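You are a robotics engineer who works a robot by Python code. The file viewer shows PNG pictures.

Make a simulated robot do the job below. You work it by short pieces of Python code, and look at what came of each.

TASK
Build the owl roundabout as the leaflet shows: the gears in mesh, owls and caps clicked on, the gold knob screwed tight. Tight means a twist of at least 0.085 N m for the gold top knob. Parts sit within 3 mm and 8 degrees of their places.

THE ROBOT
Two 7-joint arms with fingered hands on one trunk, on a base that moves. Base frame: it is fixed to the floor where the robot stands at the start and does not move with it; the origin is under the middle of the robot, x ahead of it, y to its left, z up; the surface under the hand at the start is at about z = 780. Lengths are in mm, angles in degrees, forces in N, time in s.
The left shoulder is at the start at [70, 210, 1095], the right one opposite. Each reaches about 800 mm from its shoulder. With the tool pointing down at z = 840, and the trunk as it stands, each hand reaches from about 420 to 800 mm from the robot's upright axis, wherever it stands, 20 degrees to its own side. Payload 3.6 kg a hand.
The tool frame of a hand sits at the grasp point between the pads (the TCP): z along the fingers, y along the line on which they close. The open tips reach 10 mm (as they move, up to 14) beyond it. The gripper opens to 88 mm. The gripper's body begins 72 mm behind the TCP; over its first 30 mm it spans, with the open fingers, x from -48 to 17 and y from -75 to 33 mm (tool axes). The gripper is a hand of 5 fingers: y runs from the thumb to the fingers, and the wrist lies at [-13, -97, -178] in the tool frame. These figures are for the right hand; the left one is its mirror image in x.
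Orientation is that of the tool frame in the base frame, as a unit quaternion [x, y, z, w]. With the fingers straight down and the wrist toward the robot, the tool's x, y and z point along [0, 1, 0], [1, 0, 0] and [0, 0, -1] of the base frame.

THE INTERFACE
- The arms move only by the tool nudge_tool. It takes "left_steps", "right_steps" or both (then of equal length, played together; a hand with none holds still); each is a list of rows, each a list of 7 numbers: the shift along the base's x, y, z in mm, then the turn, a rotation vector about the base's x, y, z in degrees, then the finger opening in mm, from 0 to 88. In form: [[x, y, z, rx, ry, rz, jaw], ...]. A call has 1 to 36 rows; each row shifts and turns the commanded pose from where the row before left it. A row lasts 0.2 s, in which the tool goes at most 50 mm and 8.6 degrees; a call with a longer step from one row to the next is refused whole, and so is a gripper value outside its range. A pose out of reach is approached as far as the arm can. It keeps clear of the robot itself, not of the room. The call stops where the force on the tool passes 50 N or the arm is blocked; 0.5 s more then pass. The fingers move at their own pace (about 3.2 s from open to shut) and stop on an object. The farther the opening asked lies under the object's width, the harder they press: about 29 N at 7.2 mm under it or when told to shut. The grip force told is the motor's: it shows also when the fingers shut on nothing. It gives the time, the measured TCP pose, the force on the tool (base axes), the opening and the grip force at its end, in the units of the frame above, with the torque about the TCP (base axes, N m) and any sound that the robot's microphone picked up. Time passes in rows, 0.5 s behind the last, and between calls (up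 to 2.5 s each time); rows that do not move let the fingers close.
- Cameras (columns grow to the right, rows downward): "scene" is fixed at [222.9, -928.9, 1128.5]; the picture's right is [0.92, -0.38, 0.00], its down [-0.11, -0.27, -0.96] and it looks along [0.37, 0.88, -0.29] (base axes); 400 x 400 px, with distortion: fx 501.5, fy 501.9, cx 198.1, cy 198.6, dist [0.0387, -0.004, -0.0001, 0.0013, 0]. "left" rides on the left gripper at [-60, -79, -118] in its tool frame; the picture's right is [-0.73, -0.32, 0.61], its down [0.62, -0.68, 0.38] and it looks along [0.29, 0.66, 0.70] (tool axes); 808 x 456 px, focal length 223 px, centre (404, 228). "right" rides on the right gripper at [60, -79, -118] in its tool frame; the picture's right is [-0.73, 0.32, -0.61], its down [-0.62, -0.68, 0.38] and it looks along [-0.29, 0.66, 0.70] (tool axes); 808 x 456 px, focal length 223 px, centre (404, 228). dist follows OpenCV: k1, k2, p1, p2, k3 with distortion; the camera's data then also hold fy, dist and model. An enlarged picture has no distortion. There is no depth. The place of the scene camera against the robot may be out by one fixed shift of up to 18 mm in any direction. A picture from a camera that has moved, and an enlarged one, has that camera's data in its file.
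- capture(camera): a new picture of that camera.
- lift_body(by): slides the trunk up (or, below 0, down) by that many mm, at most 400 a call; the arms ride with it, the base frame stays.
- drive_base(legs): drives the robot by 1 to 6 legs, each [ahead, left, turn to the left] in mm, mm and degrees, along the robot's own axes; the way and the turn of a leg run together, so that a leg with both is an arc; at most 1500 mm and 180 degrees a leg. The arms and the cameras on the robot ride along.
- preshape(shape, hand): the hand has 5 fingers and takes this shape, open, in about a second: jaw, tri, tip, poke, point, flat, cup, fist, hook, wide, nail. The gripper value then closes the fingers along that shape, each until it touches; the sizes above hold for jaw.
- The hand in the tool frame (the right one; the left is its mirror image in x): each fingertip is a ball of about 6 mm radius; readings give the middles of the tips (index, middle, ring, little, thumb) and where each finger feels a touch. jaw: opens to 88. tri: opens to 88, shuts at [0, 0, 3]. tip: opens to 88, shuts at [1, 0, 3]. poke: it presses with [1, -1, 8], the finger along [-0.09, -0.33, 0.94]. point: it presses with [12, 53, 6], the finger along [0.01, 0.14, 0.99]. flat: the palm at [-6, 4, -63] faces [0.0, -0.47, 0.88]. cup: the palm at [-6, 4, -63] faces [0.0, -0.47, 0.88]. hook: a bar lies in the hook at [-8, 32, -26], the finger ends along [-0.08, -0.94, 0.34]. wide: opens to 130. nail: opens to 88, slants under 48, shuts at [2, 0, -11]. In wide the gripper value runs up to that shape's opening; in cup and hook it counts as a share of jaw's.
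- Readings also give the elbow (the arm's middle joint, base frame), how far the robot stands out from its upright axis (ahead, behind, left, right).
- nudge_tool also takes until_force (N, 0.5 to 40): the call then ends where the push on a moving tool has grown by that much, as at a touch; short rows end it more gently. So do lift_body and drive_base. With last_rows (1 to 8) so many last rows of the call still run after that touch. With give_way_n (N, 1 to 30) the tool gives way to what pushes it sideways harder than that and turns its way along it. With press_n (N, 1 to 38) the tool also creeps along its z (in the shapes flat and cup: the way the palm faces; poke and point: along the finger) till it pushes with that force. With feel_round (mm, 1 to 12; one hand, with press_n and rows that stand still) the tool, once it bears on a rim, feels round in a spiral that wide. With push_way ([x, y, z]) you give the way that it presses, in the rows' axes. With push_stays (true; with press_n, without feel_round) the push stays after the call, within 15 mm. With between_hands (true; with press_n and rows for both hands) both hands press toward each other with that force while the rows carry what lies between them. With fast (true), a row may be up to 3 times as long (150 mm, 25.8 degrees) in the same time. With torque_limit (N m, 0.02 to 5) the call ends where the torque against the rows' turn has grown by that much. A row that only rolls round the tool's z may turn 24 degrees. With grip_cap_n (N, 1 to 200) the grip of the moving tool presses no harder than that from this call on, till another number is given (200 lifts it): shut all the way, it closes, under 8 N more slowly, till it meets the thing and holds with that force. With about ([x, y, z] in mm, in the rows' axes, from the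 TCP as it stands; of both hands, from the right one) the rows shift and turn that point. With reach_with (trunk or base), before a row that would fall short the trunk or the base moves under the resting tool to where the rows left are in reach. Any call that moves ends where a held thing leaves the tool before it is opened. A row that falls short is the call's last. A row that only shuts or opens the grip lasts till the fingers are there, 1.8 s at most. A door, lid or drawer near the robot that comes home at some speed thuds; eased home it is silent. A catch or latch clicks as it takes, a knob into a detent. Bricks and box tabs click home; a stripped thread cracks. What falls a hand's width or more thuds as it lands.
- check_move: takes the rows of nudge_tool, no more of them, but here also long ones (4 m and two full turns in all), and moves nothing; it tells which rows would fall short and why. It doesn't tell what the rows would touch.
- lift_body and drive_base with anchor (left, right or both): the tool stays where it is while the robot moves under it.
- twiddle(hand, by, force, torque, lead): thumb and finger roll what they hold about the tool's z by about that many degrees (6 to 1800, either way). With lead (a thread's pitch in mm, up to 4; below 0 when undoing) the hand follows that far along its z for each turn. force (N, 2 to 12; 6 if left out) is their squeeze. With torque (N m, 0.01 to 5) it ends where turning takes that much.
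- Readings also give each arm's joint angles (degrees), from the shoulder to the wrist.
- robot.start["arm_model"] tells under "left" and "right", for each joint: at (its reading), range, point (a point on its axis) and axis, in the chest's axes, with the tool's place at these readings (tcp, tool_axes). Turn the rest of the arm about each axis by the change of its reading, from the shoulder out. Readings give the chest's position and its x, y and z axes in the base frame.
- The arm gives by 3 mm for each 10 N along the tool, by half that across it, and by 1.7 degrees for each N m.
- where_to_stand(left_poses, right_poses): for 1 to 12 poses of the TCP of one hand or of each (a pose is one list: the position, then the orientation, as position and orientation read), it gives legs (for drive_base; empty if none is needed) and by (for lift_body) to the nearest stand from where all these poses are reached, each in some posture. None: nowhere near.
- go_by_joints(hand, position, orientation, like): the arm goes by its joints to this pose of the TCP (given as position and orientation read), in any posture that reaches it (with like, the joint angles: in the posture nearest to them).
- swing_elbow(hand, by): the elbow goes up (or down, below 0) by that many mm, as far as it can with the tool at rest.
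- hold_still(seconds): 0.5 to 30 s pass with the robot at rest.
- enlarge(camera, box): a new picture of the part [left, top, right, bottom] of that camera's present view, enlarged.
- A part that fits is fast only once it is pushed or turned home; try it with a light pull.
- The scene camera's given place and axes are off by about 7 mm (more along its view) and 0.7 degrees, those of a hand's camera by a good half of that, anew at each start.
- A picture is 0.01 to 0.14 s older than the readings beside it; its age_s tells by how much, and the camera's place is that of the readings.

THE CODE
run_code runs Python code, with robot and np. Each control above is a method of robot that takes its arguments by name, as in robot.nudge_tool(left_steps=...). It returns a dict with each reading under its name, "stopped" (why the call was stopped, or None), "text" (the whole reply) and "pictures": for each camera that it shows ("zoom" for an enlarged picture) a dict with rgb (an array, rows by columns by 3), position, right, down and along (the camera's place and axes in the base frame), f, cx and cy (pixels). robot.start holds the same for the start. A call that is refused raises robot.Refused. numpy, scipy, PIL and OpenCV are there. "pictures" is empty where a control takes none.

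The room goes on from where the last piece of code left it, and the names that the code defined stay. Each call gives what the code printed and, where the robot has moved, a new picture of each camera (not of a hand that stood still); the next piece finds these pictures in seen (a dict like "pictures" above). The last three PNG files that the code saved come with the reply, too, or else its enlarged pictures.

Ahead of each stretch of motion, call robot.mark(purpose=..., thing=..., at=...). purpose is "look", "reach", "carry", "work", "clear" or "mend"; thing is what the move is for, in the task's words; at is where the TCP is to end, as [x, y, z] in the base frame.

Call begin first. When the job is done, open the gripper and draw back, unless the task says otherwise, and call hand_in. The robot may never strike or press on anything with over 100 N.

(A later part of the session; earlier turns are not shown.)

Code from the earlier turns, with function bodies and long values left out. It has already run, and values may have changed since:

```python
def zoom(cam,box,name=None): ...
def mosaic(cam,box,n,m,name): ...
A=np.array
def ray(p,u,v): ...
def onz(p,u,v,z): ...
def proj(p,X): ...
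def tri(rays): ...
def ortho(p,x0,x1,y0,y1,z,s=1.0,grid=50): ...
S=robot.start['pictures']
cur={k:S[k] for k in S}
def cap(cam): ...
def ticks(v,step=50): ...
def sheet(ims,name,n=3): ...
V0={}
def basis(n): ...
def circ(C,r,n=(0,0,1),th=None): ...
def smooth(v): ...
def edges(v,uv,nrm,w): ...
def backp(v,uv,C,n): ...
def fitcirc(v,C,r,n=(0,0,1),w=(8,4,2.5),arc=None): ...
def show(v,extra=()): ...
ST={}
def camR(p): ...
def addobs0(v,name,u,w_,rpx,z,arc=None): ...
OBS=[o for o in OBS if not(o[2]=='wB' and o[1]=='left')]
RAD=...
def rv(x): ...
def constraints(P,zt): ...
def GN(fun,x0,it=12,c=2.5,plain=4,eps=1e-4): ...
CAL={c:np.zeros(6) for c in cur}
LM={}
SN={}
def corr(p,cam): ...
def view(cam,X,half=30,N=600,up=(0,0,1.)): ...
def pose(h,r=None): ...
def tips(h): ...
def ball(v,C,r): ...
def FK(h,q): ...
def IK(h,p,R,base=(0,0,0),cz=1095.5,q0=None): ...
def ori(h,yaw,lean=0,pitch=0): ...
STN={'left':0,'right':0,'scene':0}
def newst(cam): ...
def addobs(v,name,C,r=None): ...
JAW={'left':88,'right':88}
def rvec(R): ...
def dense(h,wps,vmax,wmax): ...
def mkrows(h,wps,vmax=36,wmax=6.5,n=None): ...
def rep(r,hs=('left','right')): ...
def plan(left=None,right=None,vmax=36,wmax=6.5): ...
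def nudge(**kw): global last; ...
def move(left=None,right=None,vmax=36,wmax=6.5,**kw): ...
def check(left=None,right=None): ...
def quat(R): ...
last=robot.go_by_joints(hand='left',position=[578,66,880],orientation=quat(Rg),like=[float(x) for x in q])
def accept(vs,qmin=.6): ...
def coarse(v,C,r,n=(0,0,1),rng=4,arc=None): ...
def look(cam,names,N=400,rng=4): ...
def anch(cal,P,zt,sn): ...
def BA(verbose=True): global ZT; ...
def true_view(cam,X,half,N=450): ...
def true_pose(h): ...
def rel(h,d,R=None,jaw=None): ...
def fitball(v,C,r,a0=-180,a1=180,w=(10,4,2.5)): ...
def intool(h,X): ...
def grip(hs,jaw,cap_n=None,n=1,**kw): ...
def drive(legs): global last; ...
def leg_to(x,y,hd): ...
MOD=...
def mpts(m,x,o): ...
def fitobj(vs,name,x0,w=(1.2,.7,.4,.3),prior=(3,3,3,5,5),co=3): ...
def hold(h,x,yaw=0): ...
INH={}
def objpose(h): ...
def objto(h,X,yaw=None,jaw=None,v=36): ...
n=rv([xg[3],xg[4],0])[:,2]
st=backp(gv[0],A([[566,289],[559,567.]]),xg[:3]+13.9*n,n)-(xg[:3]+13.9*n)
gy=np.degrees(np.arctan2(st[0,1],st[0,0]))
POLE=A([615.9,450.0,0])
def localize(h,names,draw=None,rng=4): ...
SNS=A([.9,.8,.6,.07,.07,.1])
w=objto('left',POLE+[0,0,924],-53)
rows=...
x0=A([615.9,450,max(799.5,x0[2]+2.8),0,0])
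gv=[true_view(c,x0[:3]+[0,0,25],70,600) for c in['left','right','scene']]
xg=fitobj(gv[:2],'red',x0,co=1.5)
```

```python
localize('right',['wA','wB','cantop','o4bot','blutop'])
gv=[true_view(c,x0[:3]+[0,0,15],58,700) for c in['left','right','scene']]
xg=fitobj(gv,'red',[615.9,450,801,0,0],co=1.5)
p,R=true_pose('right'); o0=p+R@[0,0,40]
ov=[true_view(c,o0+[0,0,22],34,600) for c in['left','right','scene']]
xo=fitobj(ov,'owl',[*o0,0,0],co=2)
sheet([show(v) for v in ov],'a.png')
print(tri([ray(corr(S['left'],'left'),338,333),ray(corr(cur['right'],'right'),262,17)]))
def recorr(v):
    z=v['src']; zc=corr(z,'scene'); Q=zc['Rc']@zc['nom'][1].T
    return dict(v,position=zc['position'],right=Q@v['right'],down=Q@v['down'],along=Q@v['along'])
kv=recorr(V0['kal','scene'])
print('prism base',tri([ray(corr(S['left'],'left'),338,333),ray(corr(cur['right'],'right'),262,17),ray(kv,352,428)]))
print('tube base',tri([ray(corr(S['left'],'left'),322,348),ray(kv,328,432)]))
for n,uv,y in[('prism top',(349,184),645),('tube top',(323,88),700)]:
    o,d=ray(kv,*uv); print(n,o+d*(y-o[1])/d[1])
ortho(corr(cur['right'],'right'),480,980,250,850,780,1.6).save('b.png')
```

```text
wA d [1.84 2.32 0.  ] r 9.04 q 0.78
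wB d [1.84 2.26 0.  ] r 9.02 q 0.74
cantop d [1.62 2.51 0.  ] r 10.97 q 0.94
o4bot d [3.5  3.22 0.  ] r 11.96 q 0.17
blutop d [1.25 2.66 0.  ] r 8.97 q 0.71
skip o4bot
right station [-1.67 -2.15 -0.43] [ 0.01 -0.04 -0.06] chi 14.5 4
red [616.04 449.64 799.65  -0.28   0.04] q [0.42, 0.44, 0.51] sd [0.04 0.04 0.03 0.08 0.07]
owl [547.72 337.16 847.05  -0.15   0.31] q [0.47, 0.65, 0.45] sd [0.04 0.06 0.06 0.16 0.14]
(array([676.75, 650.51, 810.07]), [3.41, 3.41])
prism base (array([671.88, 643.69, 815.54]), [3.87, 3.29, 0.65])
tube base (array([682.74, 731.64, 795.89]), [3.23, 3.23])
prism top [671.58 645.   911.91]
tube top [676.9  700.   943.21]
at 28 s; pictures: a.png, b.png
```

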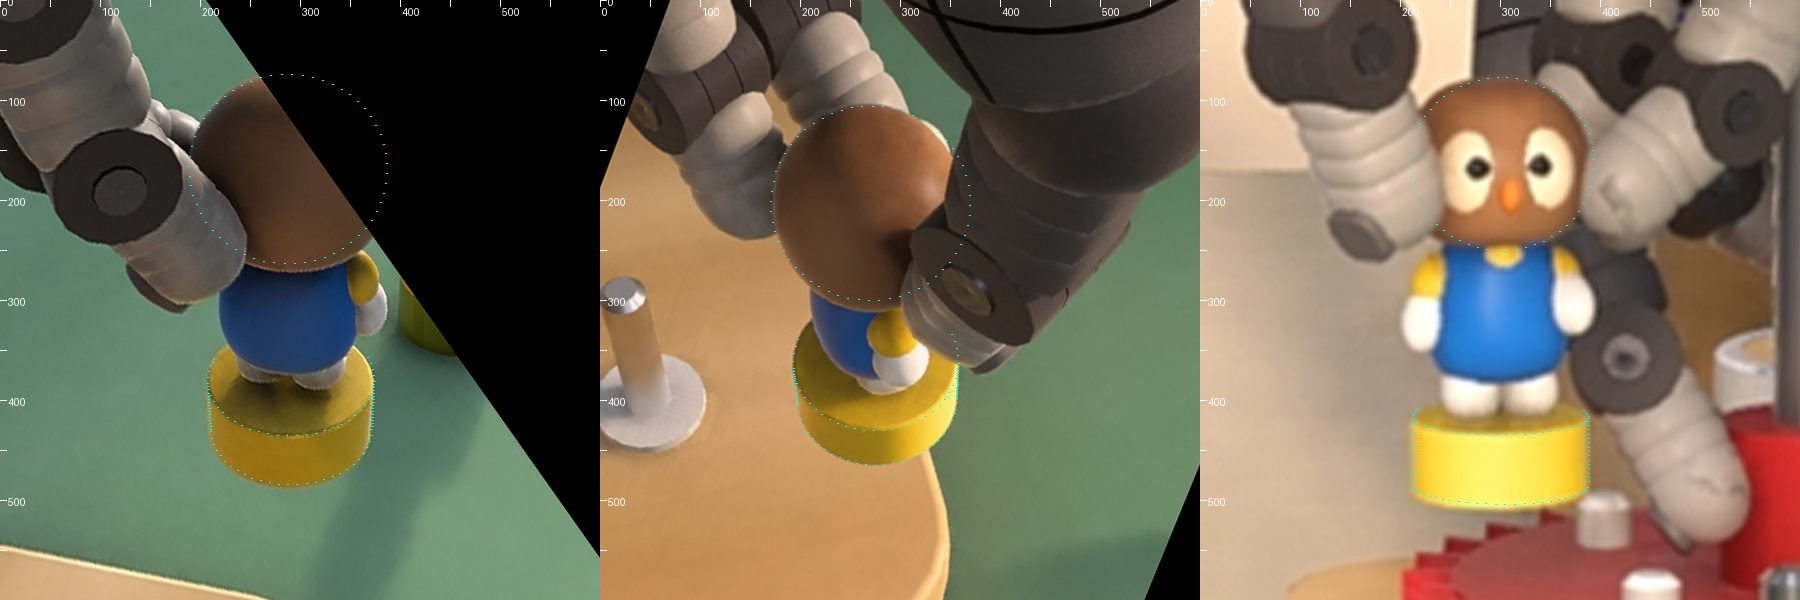

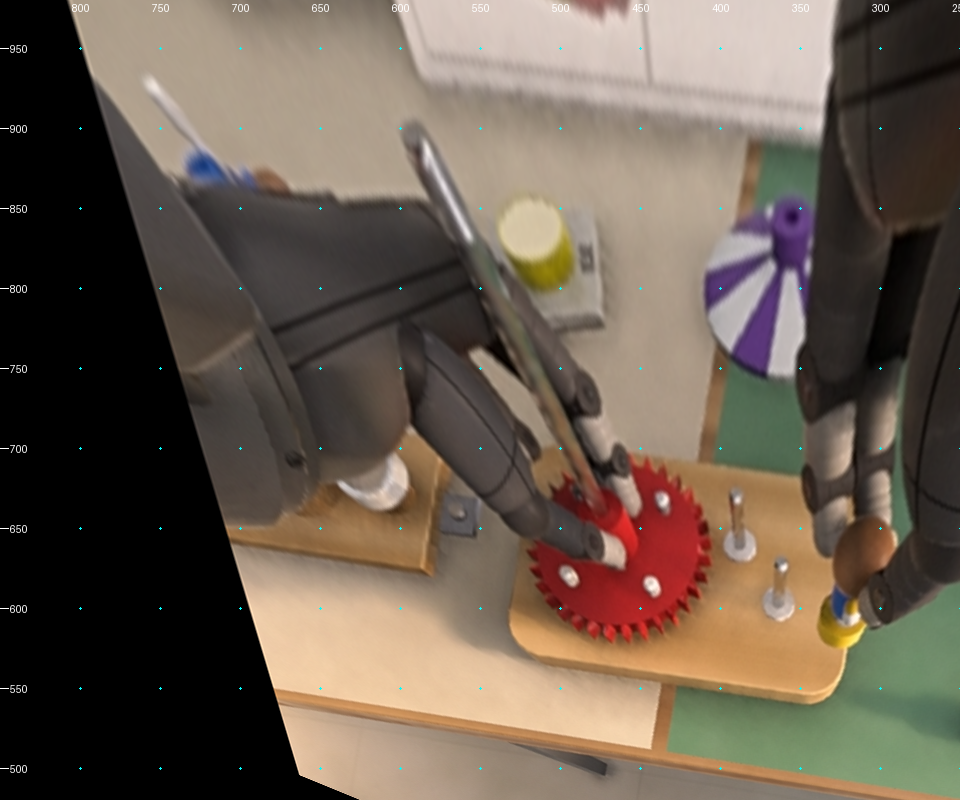

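```python
hold('right',xo,-99)
HS=A([[7,24,3,7],[-7,24,3,7],[0,-24,3,8],[7,30,-22,9],[-7,30,-22,9],[0,25,-50,16],[0,-31,-20,10],[5,-35,-50,14],[7,-35,-72,13],[-25,10,-40,15],[-30,-5,-48,12],[-28,22,-40,14],
 [0,15,-78,16],[-30,15,-80,17],[0,-12,-88,17],[-30,-12,-90,18],[-14,-42,-108,33],[-13,-62,-135,42],[-13,-97,-178,52],[62,-84,-124,28]],float)
OBST={'prism':(672,645,912,15),'tube':(680,722,943,22),'pole':(615.9,450,921,4),'A':(622.3,383.5,830,3.5),'B':(589.2,361.6,830,3.5),'ring':(660,600,808,18),
      'glue':(810,503,800,22),'knob':(521.3,229,810,13),'h1':(735,183,812,19),'h2':(757,-25,812,19),'h3':(732,-178,812,19),
      'o1':(719.5,91.5,827,11),'o3':(515.5,-434.5,827,11),'o4':(781.5,618,827,11),'slv':(487,-496,830,10),'can':(792,354.5,795,52),'blu':(838,690,815,24),'gear':(615.9,450,807.5,50)}
def spheres(h,p,R):
    s=HS.copy(); s[:,0]*=1 if h=='right' else -1
    return np.c_[s[:,:3]@R.T+p,s[:,3]]
def clear(P,skip=(),base=None,arm=True):
    base=base or last['robot x, y, heading']; res={}; tr={}
    for k,rows in P.items():
        h=k[:-6]; p,R=pose(h); q=last[h+'_joint angles']; tr[h]=[]
        for i,r in enumerate(rows):
            p=p+r[:3]; R=rv(r[3:6])@R; s=spheres(h,p,R)
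            if arm:
                q,e=IK(h,p,R,base,last['chest position'][2],q); pts=FK(h,q)[2]@rv([0,0,base[2]]).T+[base[0]+3,base[1],last['chest position'][2]-3]
                s=np.vstack([s]+[np.r_[pts[5]+(pts[3]-pts[5])*t,52] for t in np.linspace(.15,1,7)])
            tr[h].append(s)
            for n,(x,y,z,r0) in OBST.items():
                if n in skip: continue
                d=np.hypot(np.maximum(np.hypot(s[:,0]-x,s[:,1]-y)-r0,0),np.maximum(s[:,2]-z,0))-s[:,3]
                if d.min()<res.get((h,n),(30,))[0]: res[h,n]=(round(float(d.min())),i,int(d.argmin()))
    for h in JAW:
        if h not in tr: tr[h]=[spheres(h,*pose(h))]*len(next(iter(P.values())))
    d=[(np.linalg.norm(a[:,None,:3]-b[None,:,:3],axis=-1)-a[:,None,3]-b[None,:,3]).min() for a,b in zip(tr['left'],tr['right'])]
    print(res,'hands',round(min(d)),int(np.argmin(d)),'rows',len(d))
def stud(az): return POLE+rv([0,0,az])@[32,0,0]
pl,Rl=pose('left'); R4=ori('left',26)
Lw=[(pl+[5,42,14],Rl,36,18),([675,528,900],ori('left',14,4)),(LM['o4bot']+[0,0,70],R4)]
Rw=[objto('right',stud(-53)+[-6,-12,845],-98),objto('right',stud(-53)+[0,0,822],-98,v=12)]
P=plan(left=Lw,right=Rw); clear(P); print(robot.check_move(**P)['text'])
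```

```text
in tool [ 0.21  0.15 39.57]
{('left', 'pole'): (11, 0, 2), ('left', 'gear'): (6, 0, 1), ('left', 'o4'): (16, 12, 2), ('right', 'pole'): (15, 12, 7)} hands 14 5 rows 13
every row is in reach
left fingertips at the last pose, as now bent (base frame): [[795.0, 615.0, 846.0], [791.0, 629.0, 846.0], [770.0, 634.0, 904.0], [765.0, 643.0, 908.0], [770.0, 611.0, 847.0]]
right fingertips at the last pose, as now bent (base frame): [[645.0, 437.0, 857.0], [651.0, 423.0, 858.0], [639.0, 405.0, 916.0], [642.0, 396.0, 920.0], [623.0, 421.0, 858.0]]
at 28 s; pictures: scene
```

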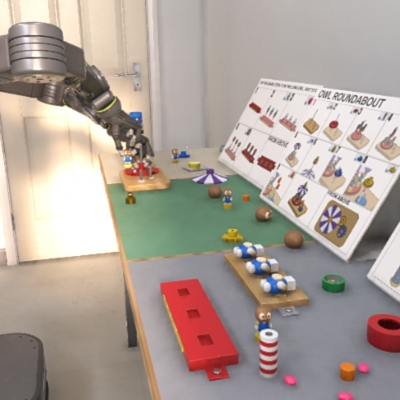

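```python
MOD['stud']=dict(c=[(6,2.3,'t'),(0,3.5,'b')],s=[(0.4,4.3,3.5)])
ZG=LM['wP'][2]+8
def studs(cams,azs,draw=None):
    out={};ims=[]
    for az in azs:
        X=stud(az)+[0,0,ZG]; vs=[true_view(c,X+[0,0,3],10,300) for c in cams]
        x=fitobj(vs,'stud',[*X,0,0],prior=(5,5,.05,.01,.01),co=3); out[az]=x[:3]; d=x[:3]-POLE
        print('   az',round(np.degrees(np.arctan2(d[1],d[0])),1),'r',round(np.hypot(d[0],d[1]),2)); ims+=[show(v) for v in vs]
    if draw: sheet(ims,draw,6)
    return out
robot.mark(purpose='clear',thing='red gear',at=Lw[0][0].round(1).tolist())
grip('left',36)
localize('right',['wA','wB','cantop','blutop'])
sp=studs(['right'],[-53,-143,127],'a.png')
pl,Rl=pose('left')
Rw=[objto('right',A([*sp[-53][:2],0])+[-4,-10,843],-98),objto('right',[*sp[-53][:2],ZG+9.5],-98,v=12)]
lr=mkrows('left',Lw); rr=mkrows('right',Rw); rr=[[0]*7]*(len(lr)-len(rr))+rr
P=dict(left_steps=lr,right_steps=rr); clear(P,arm=False)
robot.mark(purpose='carry',thing='first owl',at=Rw[-1][0].round(1).tolist())
nudge(**P)
cap('scene')
localize('right',['wA','wB','cantop','knobrim','o4bot','blutop'],'b.png')
```

```text
left_mean force: [0.09, -0.1, 0.71]
right_mean force: [0.11, 0.11, -0.05]
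right_touch: [[5.5, 8.5, 4.0], [-6.3, 9.1, 2.0], -, -, [-0.8, -11.1, 2.9]]
left joints allow a turn about the tool's z of: [40.0, -130.0]
left [616.5, 448.5, 821.4] rot [-22.94  -0.57  -5.39] F [0.0, 0.2, -0.1] T [0.02, 0.01, 0.0] gap 34.8 grip 0.1
   q [74.0, 37.8, -90.7, 106.9, 37.4, -56.1, 93.7] tips [[-7.8, 23.9, 4.4], [7.0, 23.2, 4.0], [0.0, -24.6, 3.4]]
t 30.0 base [64.1, 486.5, -7.9] chest [66.7, 485.5, 1090.4]
wA d [1.87 2.31 0.  ] r 9.02 q 0.73
wB d [1.86 2.26 0.  ] r 9.03 q 0.77
cantop d [1.61 2.49 0.  ] r 10.97 q 0.91
blutop d [1.26 2.63 0.  ] r 8.98 q 0.84
right station [-1.71 -2.15 -0.43] [ 0.01 -0.04 -0.06] chi 14.8 4
stud [635.68 424.27 807.46  -0.     0.  ] q [0.93] sd [0.08 0.05 0.05 0.01 0.01]
   az -52.5 r 32.45
stud [590.76 430.42 807.46  -0.     0.  ] q [0.92] sd [0.07 0.05 0.05 0.01 0.01]
   az -142.1 r 31.87
stud [596.77 475.32 807.46   0.     0.  ] q [0.32] sd [0.09 0.1  0.05 0.01 0.01]
   az 127.1 r 31.73
{('left', 'pole'): (11, 0, 2), ('left', 'gear'): (4, 0, 1), ('left', 'o4'): (16, 12, 2), ('right', 'pole'): (15, 12, 7)} hands 40 8 rows 13
right_touch: [[5.3, 9.2, 3.2], [-6.7, 8.5, 2.6], -, -, [-0.8, -11.4, 3.0]]
left joints allow a turn about the tool's z of: [90.0, -40.0]
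right joints allow a turn about the tool's z of: [90.0, -20.0]
left [781.4, 620.0, 850.4] rot [ 0.08 -0.08 25.73] F [1.0, 0.8, -0.4] T [0.0, 0.02, 0.02] gap 34.8 grip 0.0
   q [92.7, 27.6, -107.6, 64.9, 61.2, -66.5, 81.9] tips [[-7.8, 23.9, 4.4], [7.0, 23.2, 4.0], [0.0, -24.6, 3.4]]
right [638.3, 426.3, 856.3] rot [ 0.24 -0.24 18.39] F [-0.3, -0.7, -0.9] T [-0.03, -0.01, 0.02] gap 12.5 grip 11.7
   q [96.2, 20.4, -108.1, 91.9, -117.6, 50.0, -119.9] tips [[6.9, 11.9, 3.7], [-7.5, 11.7, 3.3], [0.3, -14.9, 2.6]]
t 33.3 base [64.1, 486.5, -7.9] chest [68.5, 486.6, 1090.3]
wA d [1.14 0.05 0.  ] r 9.02 q 0.8
wB d [1.13 0.11 0.  ] r 9.0 q 0.82
cantop d [  4.9  -11.94   0.  ] r 24.26 q 0.07
knobrim out
o4bot d [1.45 0.28 0.  ] r 9.96 q 0.87
blutop d [1.79 0.64 0.  ] r 9.01 q 0.92
skip cantop
right station [-0.99 -0.1  -0.12] [-0.02  0.03  0.01] chi 2.8 4
at 33 s; pictures: scene, right, left, a.png, b.png
```

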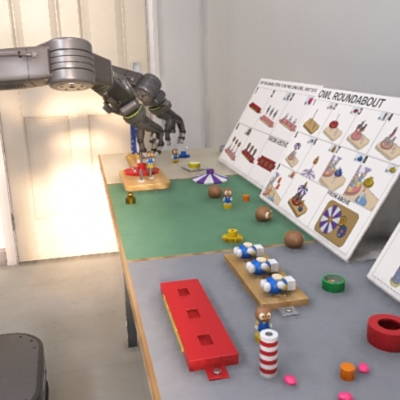

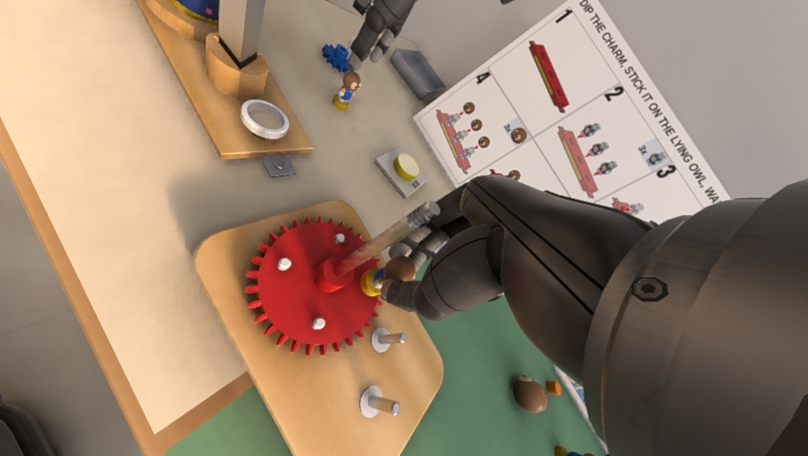

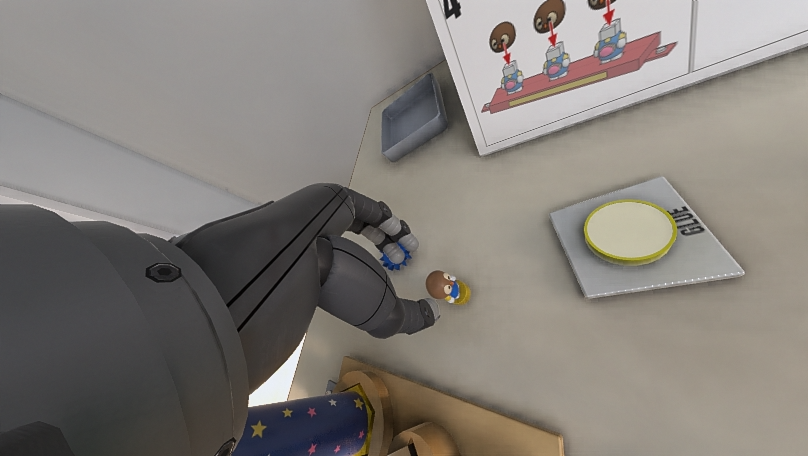

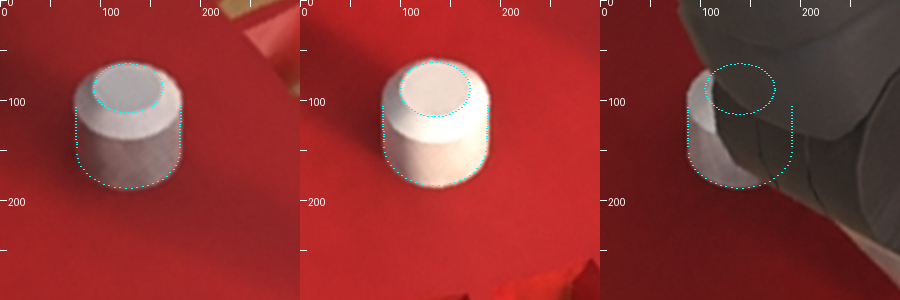

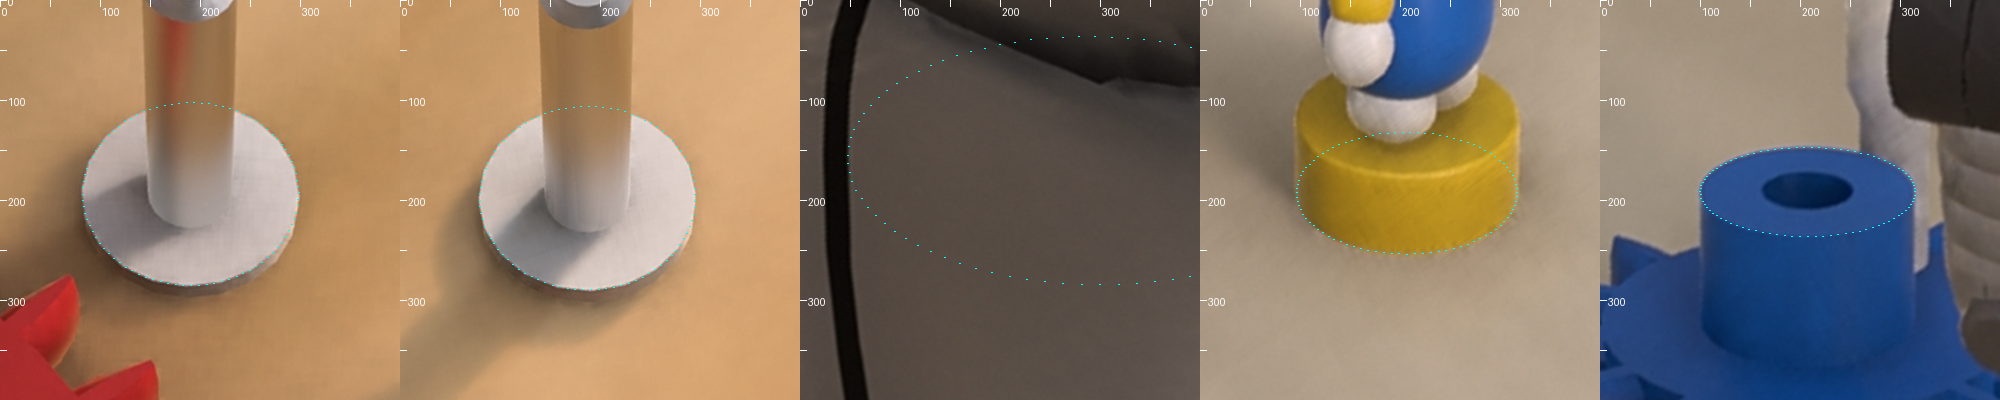

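```python
sp2=studs(['right'],[-142,128,38])
tg=sp2[-142]+sp2[38]-sp2[128]; print('target',tg)
x0=objpose('right')[0]; print(x0)
ov=[true_view(c,x0[:3]+[0,0,18],34,600) for c in['right','scene']]
xo=fitobj(ov,'owl',x0,co=1)
sheet([show(v,[circ(tg+[0,0,6],2.3),circ(tg,3.5)]) for v in ov],'a.png')
```

```text
stud [590.65 430.29 807.46   0.     0.  ] q [1.0] sd [0.05 0.04 0.05 0.01 0.01]
   az -142.0 r 32.03
stud [596.76 475.16 807.46  -0.     0.  ] q [0.99] sd [0.05 0.04 0.05 0.01 0.01]
   az 127.3 r 31.61
stud [641.62 469.08 807.46  -0.     0.  ] q [0.79] sd [0.07 0.04 0.05 0.01 0.01]
   az 36.6 r 32.02
target [635.51 424.21 807.46]
[637.44 426.62 816.56   0.03   0.08]
owl [635.77 425.75 817.97   0.6    0.24] q [0.69, 0.47] sd [0.07 0.06 0.06 0.17 0.17]
at 33 s; pictures: a.png
```

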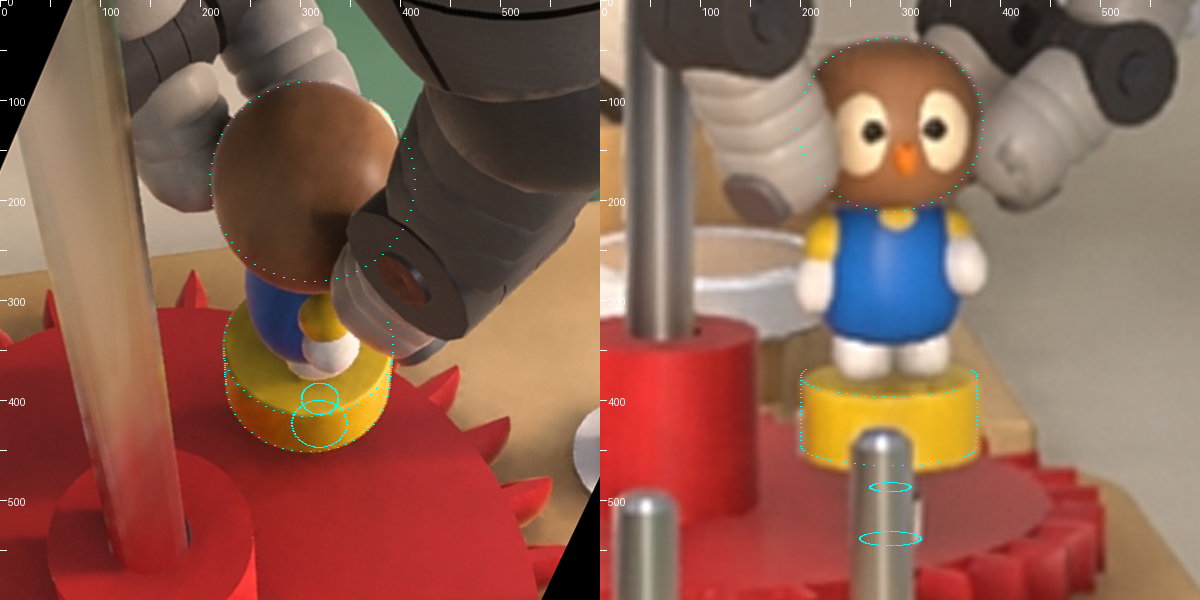

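```python
hold('right',xo,-98)
robot.mark(purpose='carry',thing='first owl',at=[638,425,846])
rows=[[-.25,-1.55,-1,0,0,0,0],[0,0,-1.5,0,0,0,0]]+[[0,0,-1.5,0,0,0,0]]*7
nudge(right_steps=rows,until_force=5)
def owlcheck(h,lms,cams,co=1.5,dz=0):
    localize(h,lms); cap('scene')
    x0=objpose(h)[0]; print('pred',x0); x0[2]=max(x0[2]+dz,ZG)
    ov=[true_view(c,x0[:3]+[0,0,18],34,600) for c in cams]
    xo=fitobj(ov,'owl',x0,co=co); sheet([show(v) for v in ov],'a.png'); return xo
xo=owlcheck('right',['wA','wB','o4bot','blutop'],['right','scene'])
```

```text
in tool [-0.07 -1.7  38.16]
STOPPED: stopped in row 9 (right hand): the force on the tool changed by as much as was asked; the commanded pose now lies on the row's line, as far along as the tool got
right_touch: [[5.5, 8.8, 3.4], [-6.0, 9.2, 2.5], -, -, [-1.4, -10.8, 3.3]]
right joints allow a turn about the tool's z of: [90.0, -20.0]
heard: snap
stopped in row 9 (right hand): the force on the tool changed by as much as was asked; the commanded pose now lies on the row's line, as far along as the tool got
right [636.5, 424.9, 845.6] rot [ 0.24 -0.24 18.39] F [0.5, -0.5, 2.3] T [-0.03, 0.02, 0.0] gap 12.6 grip 11.8
   q [95.1, 20.5, -108.6, 91.8, -119.0, 49.3, -119.3] tips [[6.9, 11.9, 3.7], [-7.5, 11.7, 3.3], [0.3, -14.9, 2.6]]
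t 35.9 base [64.1, 486.5, -7.9] chest [68.4, 486.6, 1090.2]
wA d [1.78 1.12 0.  ] r 9.08 q 0.79
wB d [1.5  0.92 0.  ] r 9.08 q 0.81
o4bot d [3.04 3.52 0.  ] r 10.12 q 0.93
blutop d [3.96 4.75 0.  ] r 9.09 q 0.93
right station [-0.85 -1.56 -1.41] [-0.03  0.04 -0.07] chi 10.1 4
pred [634.03 422.71 805.97   0.59   0.26]
owl [635.04 424.81 807.65   2.19   0.77] q [0.63, 0.55] sd [0.06 0.06 0.06 0.17 0.18]
at 36 s; pictures: scene, right, a.png
```

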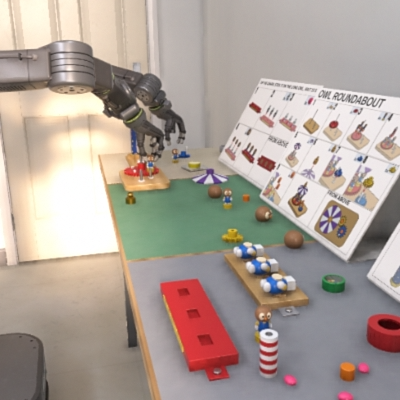

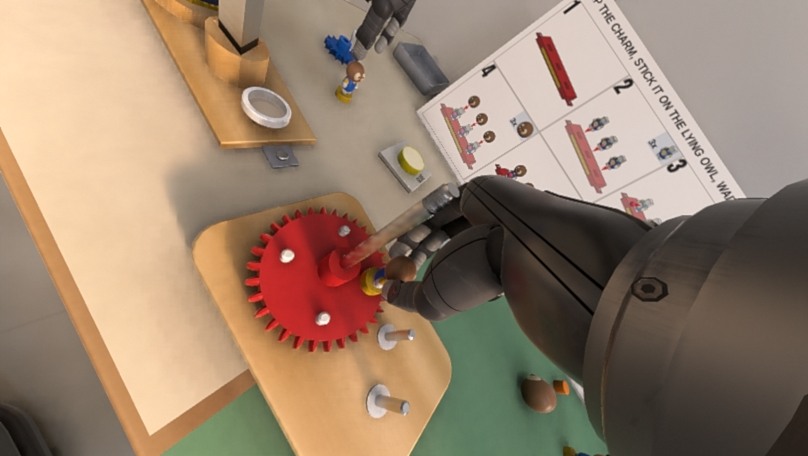

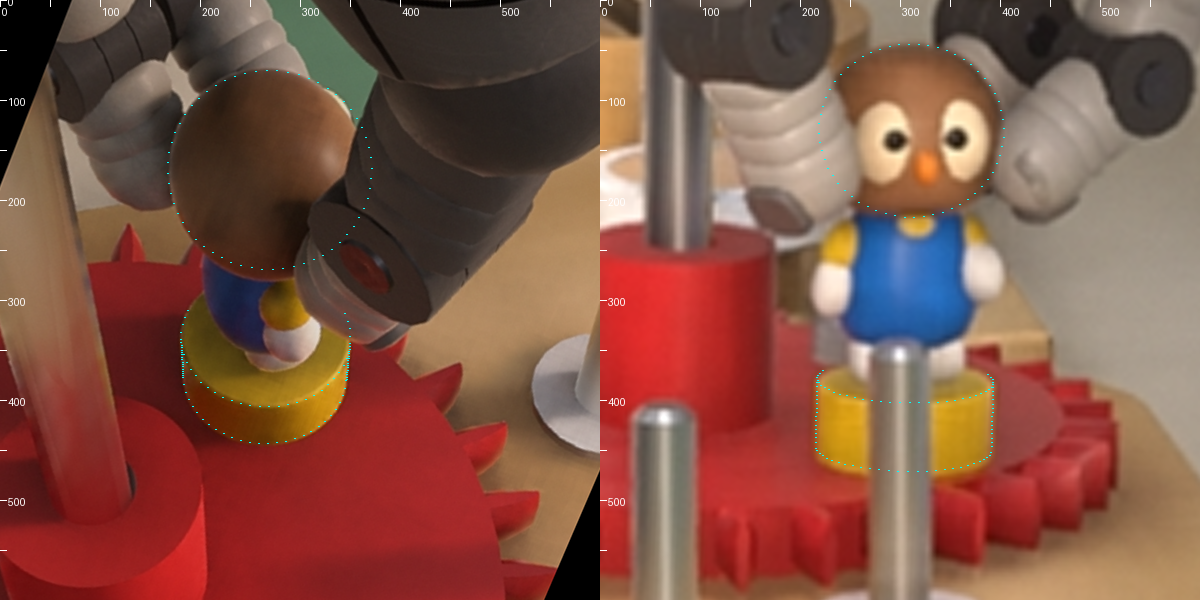

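```python
robot.mark(purpose='work',thing='first owl (light pull)',at=[636.5,425,848.5])
b=view('scene',[625,430,815],45)
nudge(right_steps=[[0,0,1.2,0,0,0,0]]*3)
cap('scene'); cap('right')
sheet([b,view('scene',[625,430,815],45),view('right',[630,430,815],45)],'a.png')
```

```text
right_touch: [[5.9, 9.3, 3.1], [-5.9, 8.7, 3.0], -, -, [-1.4, -11.4, 3.3]]
right joints allow a turn about the tool's z of: [90.0, -20.0]
right [636.5, 425.4, 848.8] rot [ 0.16 -0.16 18.39] F [-0.7, 0.6, -0.1] T [-0.02, 0.0, -0.03] gap 12.6 grip 11.7
   q [95.4, 20.7, -108.4, 92.1, -118.9, 49.5, -119.3] tips [[6.9, 11.9, 3.7], [-7.5, 11.7, 3.3], [0.3, -14.9, 2.6]]
t 37.2 base [64.1, 486.5, -7.9] chest [68.6, 486.8, 1090.3]
at 37 s; pictures: scene, a.png
```

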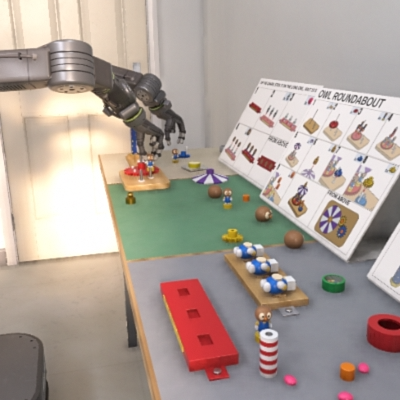

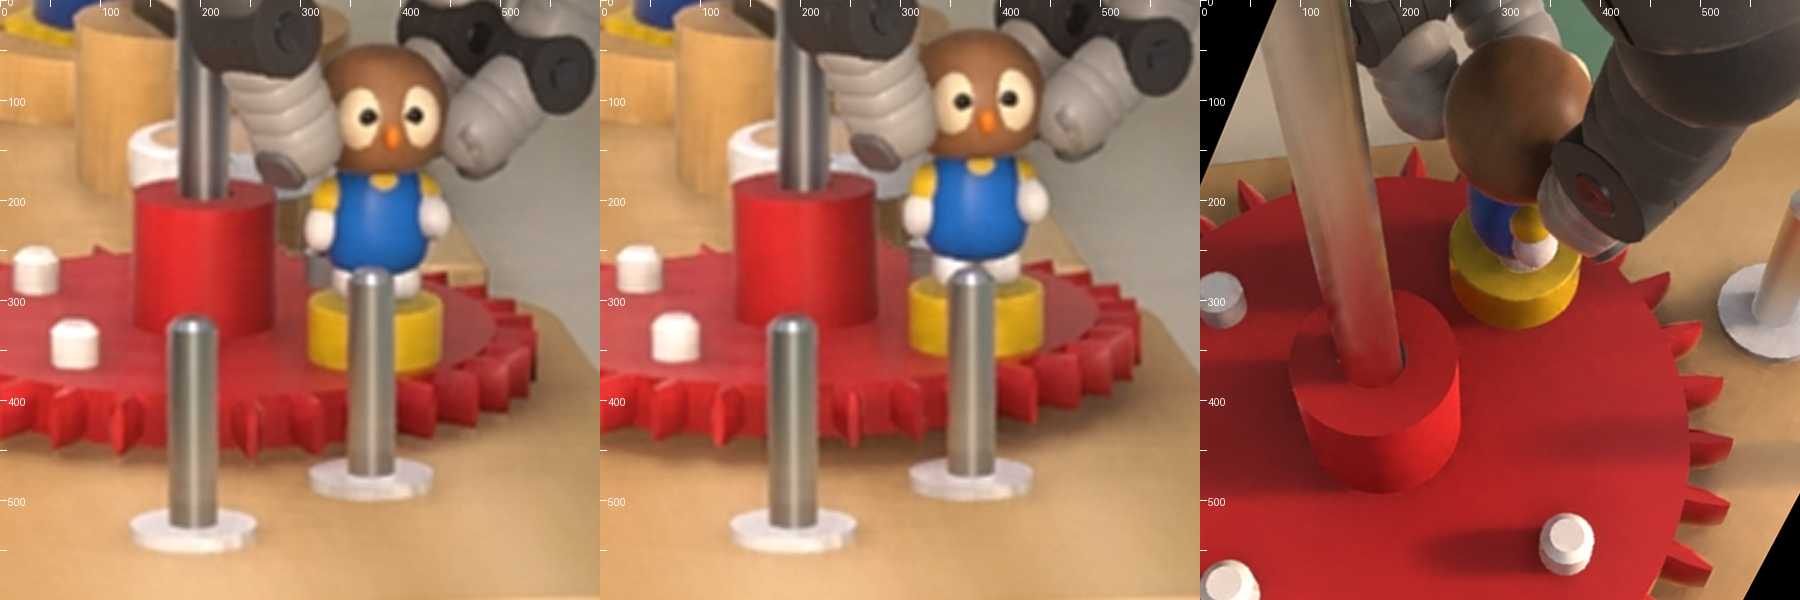

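```python
localize('right',['wA','wB','o4bot','blutop'])
localize('left',['o4bot'])
g=tri([ray(corr(cur['left'],'left'),630,228),ray(corr(cur['right'],'right'),411,161)]); print(g)
LM['glue']=g[0]; RAD['glue']=20
vs=[]
for c in['left','right','scene']:
    v=view(c,LM['glue'],30,500); C,rr,q=fitcirc(v,coarse(v,LM['glue'],20),20,w=(8,4,2.5)); print(c,C,rr,q); v['fit']=('glue',C,rr,q,20); vs.append(v)
v4=[true_view(c,LM['o4bot']+[0,0,25],32,500) for c in['left','right','scene']]
sheet([show(v) for v in vs+v4],'a.png')
```

```text
wA d [2.1  1.08 0.  ] r 9.06 q 0.79
wB d [1.94 0.93 0.  ] r 9.05 q 0.81
o4bot d [2.47 2.53 0.  ] r 10.06 q 0.9
blutop d [2.8 3.2 0. ] r 9.04 q 0.93
right station [-1.45 -1.46 -0.91] [ 0.02  0.02 -0.08] chi 9.2 4
o4bot d [ 2.21 -0.29  0.  ] r 10.0 q 1.0
left station [-1.93  0.52 -0.57] [0.01 0.03 0.01] chi 7.2 1
(array([804.03, 501.72, 798.23]), [2.15, 2.15])
left [803.49 503.87 798.23] 20.064039483739347 0.31666666666666665
right [805.45 503.39 798.23] 19.697129198923037 0.2833333333333333
scene [806.04 510.04 798.23] 18.927872457179635 0.675
at 37 s; pictures: a.png
```

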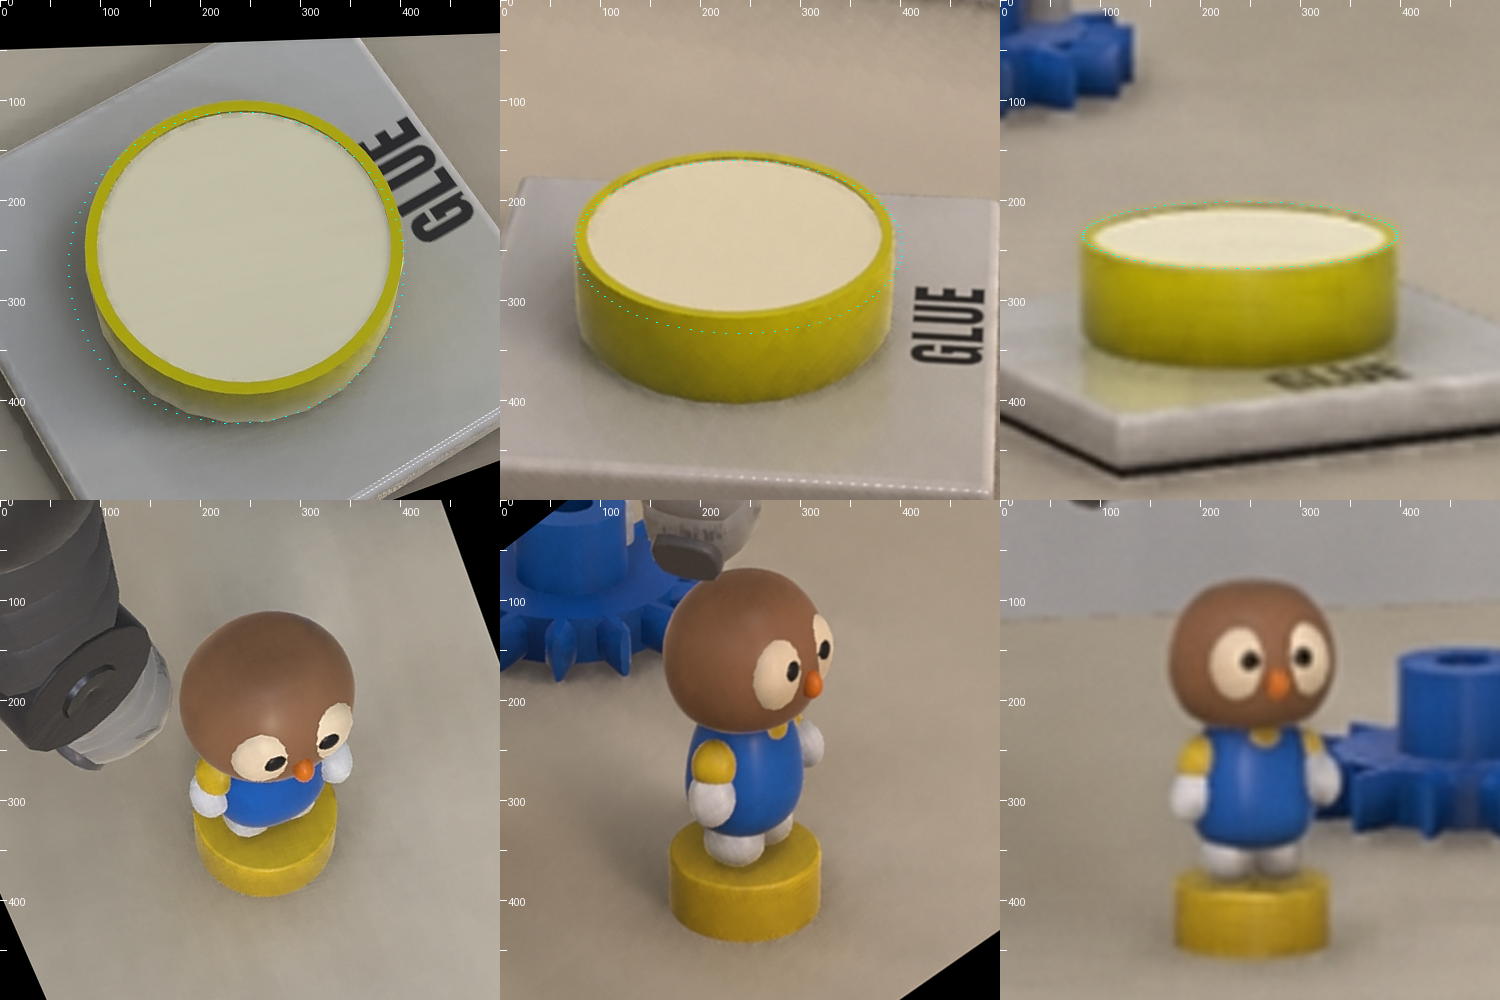

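```python
RAD['glue']=19; vs=[]
for c in['left','right','scene']:
    v=view(c,LM['glue'],30,500); C,rr,q=fitcirc(v,coarse(v,LM['glue'],19),19,w=(4,3,2.5)); print(c,C,rr,q); v['fit']=('glue',C,rr,q,19); vs.append(v)
accept(vs,.5)
BA(['wP','wA','wB','o4bot','blutop','glue','o1bot','cantop','knobrim'])
def facing(v,e1,e2,z):
    d=onz(v,*e2,z)-onz(v,*e1,z); return np.degrees(np.arctan2(d[1],d[0]))-90
print(facing(v4[0],(275,263),(329,240),817),facing(v4[1],(293,171),(325,149),817))
print('o1',facing(V0['o1','right'],(304,261),(358,239),817))
POLE=A([*LM['wP'][:2],0]); ZG=LM['wP'][2]+8
def handto(h,X,R=None,jaw=None,v=36,t=(0,-.4,3)):
    p,Rt=true_pose(h); pr,Rr=pose(h); Rn=Rt if R is None else R
    return (pr+A(X,float)-Rn@A(t)-p,Rn@Rt.T@Rr,jaw,v)
pr,Rr=pose('right'); R1=ori('right',-46)
Rw=[(pr+[3,-14,22],Rr,36,18),([668,300,905],ori('right',-8)),handto('right',LM['o1bot']+[0,0,37.2+28],R1)]
Lw=[handto('left',LM['o4bot']+[0,0,37.2+14],t=(.3,-.4,3),v=10),handto('left',LM['o4bot']+[0,0,37.2],t=(.3,-.4,3),v=10)]
P=plan(left=Lw,right=Rw); clear(P); print(robot.check_move(**P)['text'])
```

```text
left [805.33 501.86 798.23] 19.110775355258237 0.9833333333333333
right [808.03 504.36 798.23] 19.241225098868846 0.9083333333333333
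scene [806.05 510.07 798.23] 18.94337997275209 0.6916666666666667
  res (0, 'scene', 'tipleft4') [-4.11 -0.02 -0.86]
chi2 189.7 n 125 zt 779.92 0.41
left [-2.5  -3.5   2.17  0.16  0.12  0.24] +- [0.37 0.37 0.38 0.06 0.06 0.06]
right [-0.82  1.33  2.5   0.04  0.07  0.41] +- [0.36 0.36 0.37 0.06 0.06 0.05]
scene [-0.99 -8.97 -2.8   0.59  0.06  0.94] +- [1.02 0.52 1.01 0.02 0.05 0.05]
 st (0, 'left') [ 0.49 -0.62  0.46] [-0.07  0.   -0.03]
 st (0, 'right') [-0.1   0.18  0.49] [0.01 0.02 0.07]
 st (1, 'left') [ 1.86  0.4  -0.27] [-0.01 -0.04  0.16]
 st (1, 'right') [-0.3  -0.13  0.55] [-0.   -0.01 -0.04]
 st (2, 'left') [0.26 0.79 0.  ] [-0.01  0.    0.06]
 st (2, 'right') [-0.3  -0.53 -0.02] [ 0.   -0.   -0.03]
 st (3, 'left') [ 0.2   0.26 -0.42] [ 0.02 -0.01 -0.04]
 st (3, 'right') [ 0.25  0.07 -0.03] [ 0.08 -0.   -0.04]
 st (4, 'left') [0.69 1.04 0.25] [ 0.04 -0.04 -0.03]
 st (4, 'right') [-0.76 -1.3   0.02] [ 0.01 -0.03 -0.02]
 st (5, 'left') [0.04 0.49 0.01] [ 0.04 -0.02 -0.03]
 st (5, 'right') [-0.8  -1.29  0.01] [ 0.01 -0.03 -0.02]
 st (6, 'left') [-0.35  0.88 -0.13] [-0.04  0.02 -0.  ]
 st (6, 'right') [0.16 0.68 0.16] [-0.03  0.01  0.06]
 st (7, 'left') [-0.2   0.82 -0.62] [ 0.07  0.02 -0.03]
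 st (7, 'right') [ 0.34 -0.75 -1.13] [-0.05  0.03 -0.03]
 st (8, 'left') [-0.56 -0.29  0.77] [-0.    0.01  0.01]
 st (8, 'right') [-0.32 -0.48 -0.51] [-0.02  0.01 -0.04]
wP [616.96 450.6  799.68] [0.41 0.39 0.39]
wA [623.27 384.   799.68] [0.38 0.35 0.39]
wB [590.05 362.08 799.68] [0.36 0.35 0.39]
o4bot [783.12 618.35 779.95] [0.54 0.5  0.43]
blutop [839.68 690.61 799.68] [0.68 0.65 0.43]
glue [804.06 502.25 800.07] [0.51 0.43 0.44]
o1bot [720.    91.78 779.95] [0.4  0.39 0.41]
cantop [792.83 354.31 809.76] [0.43 0.39 0.41]
knobrim [522.38 230.2  792.74] [0.37 0.37 0.43]
-89.59369964478195 -90.01168589602148
o1 -107.40404141878261
{('left', 'o4'): (2, 8, 2), ('left', 'prism'): (24, 13, 17), ('right', 'pole'): (19, 0, 8), ('right', 'A'): (27, 0, 2), ('right', 'o1'): (15, 13, 2)} hands 93 0 rows 14
every row is in reach
left fingertips at the last pose, as now bent (base frame): [[809.0, 621.0, 815.0], [803.0, 634.0, 815.0], [769.0, 634.0, 865.0], [765.0, 642.0, 871.0], [762.0, 607.0, 816.0]]
right fingertips at the last pose, as now bent (base frame): [[734.0, 87.0, 844.0], [723.0, 77.0, 845.0], [703.0, 80.0, 903.0], [696.0, 73.0, 907.0], [710.0, 102.0, 846.0]]
at 37 s; pictures: scene, 314_zoom.png, 315_zoom.png, 316_zoom.png
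```

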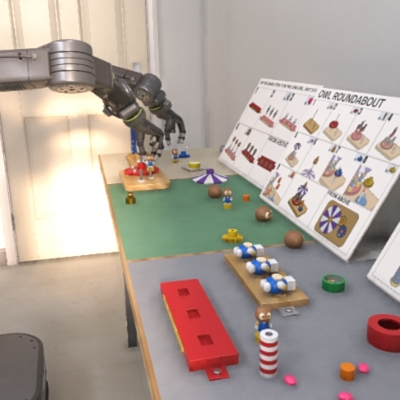

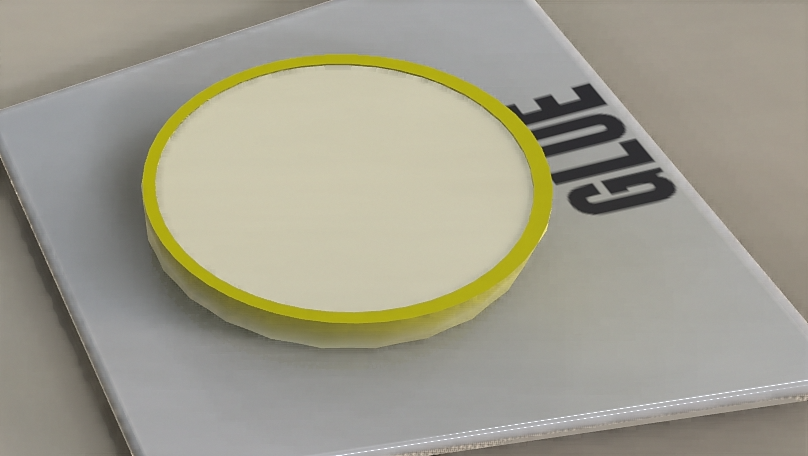

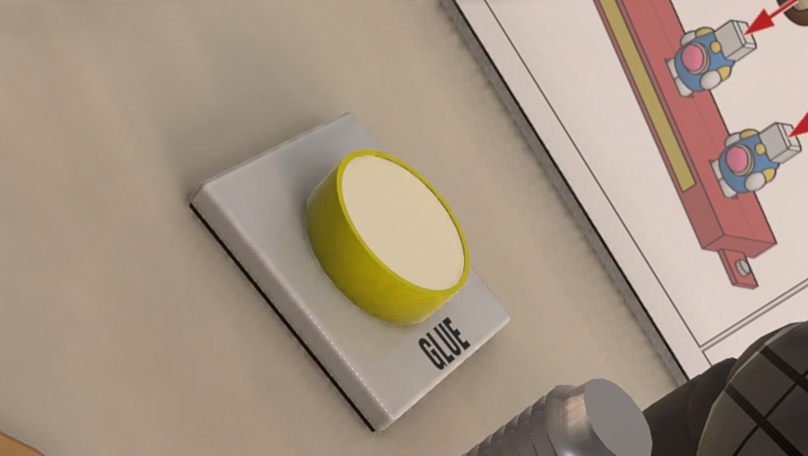

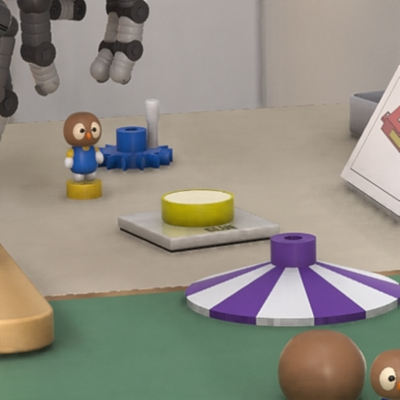

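```python
robot.mark(purpose='clear',thing='first owl',at=Rw[0][0].round(1).tolist())
nudge(right_steps=[[0,0,-1.8,0,0,0,0],[0,0,0,0,0,0,36]])
robot.mark(purpose='reach',thing='second owl (right hand) and third owl (left hand)',at=Rw[-1][0].round(1).tolist())
move(left=Lw,right=Rw)
localize('left',['o4bot','glue']); localize('right',['o1bot','c1bot','yeltop','cantop']); cap('scene')
def tt(h,X):
    p,R=true_pose(h); return R.T@(A(X)-p)
H4=LM['o4bot']+[0,0,37.2]; H1=LM['o1bot']+[0,0,37.2]
print(tt('left',H4),tt('right',H1))
sheet([view('left',H4,36),view('scene',H4,36),view('right',H1,36)],'a.png')
```

```text
right joints allow a turn about the tool's z of: [90.0, -20.0]
right [636.3, 424.6, 846.8] rot [ 0.24 -0.24 18.39] F [-0.3, 0.5, 0.6] T [0.02, 0.04, 0.01] gap 33.9 grip 0.0
   q [95.3, 20.7, -108.5, 92.1, -118.9, 49.5, -119.3] tips [[7.5, 24.2, 4.5], [-7.2, 23.7, 4.4], [0.1, -24.9, 3.3]]
t 39.0 base [64.1, 486.5, -7.9] chest [68.6, 486.6, 1090.3]
left joints allow a turn about the tool's z of: [90.0, -40.0]
right joints allow a turn about the tool's z of: [30.0, -40.0]
left [783.7, 617.6, 818.2] rot [ 0.    0.   25.73] F [1.0, -0.6, -0.2] T [0.04, 0.01, 0.01] gap 34.8 grip 0.0
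   q [89.1, 26.1, -107.6, 61.8, 59.4, -63.9, 82.6] tips [[-7.8, 23.9, 4.4], [7.0, 23.2, 4.0], [0.0, -24.6, 3.4]]
right [719.2, 90.5, 847.8] rot [ -0.17   0.   -46.31] F [0.9, -0.1, 0.4] T [-0.01, 0.02, -0.01] gap 33.8 grip 0.1
   q [92.7, 31.7, -109.5, 58.9, -115.9, 63.0, -102.5] tips [[7.5, 24.2, 4.5], [-7.2, 23.7, 4.4], [0.1, -24.9, 3.3]]
t 42.9 base [64.1, 486.5, -7.9] chest [68.5, 485.5, 1090.6]
o4bot d [-0.27 -1.35  0.  ] r 10.0 q 0.99
glue d [-0.45 -0.68  0.  ] r 18.9 q 1.0
left station [0.08 0.83 0.79] [ 0.01 -0.    0.01] chi 2.1 2
o1bot d [-1.29  1.57  0.  ] r 10.08 q 1.0
c1bot d [-1.14  1.48  0.  ] r 8.09 q 1.0
yeltop d [-1.33  2.21  0.  ] r 9.06 q 0.87
cantop out
right station [ 1.15 -1.37  0.  ] [-0.05  0.01  0.06] chi 10.3 3
[ 0.18 -0.64  1.87] [ 1.69 -2.33 30.73]
at 43 s; pictures: scene, right, left, a.png
```

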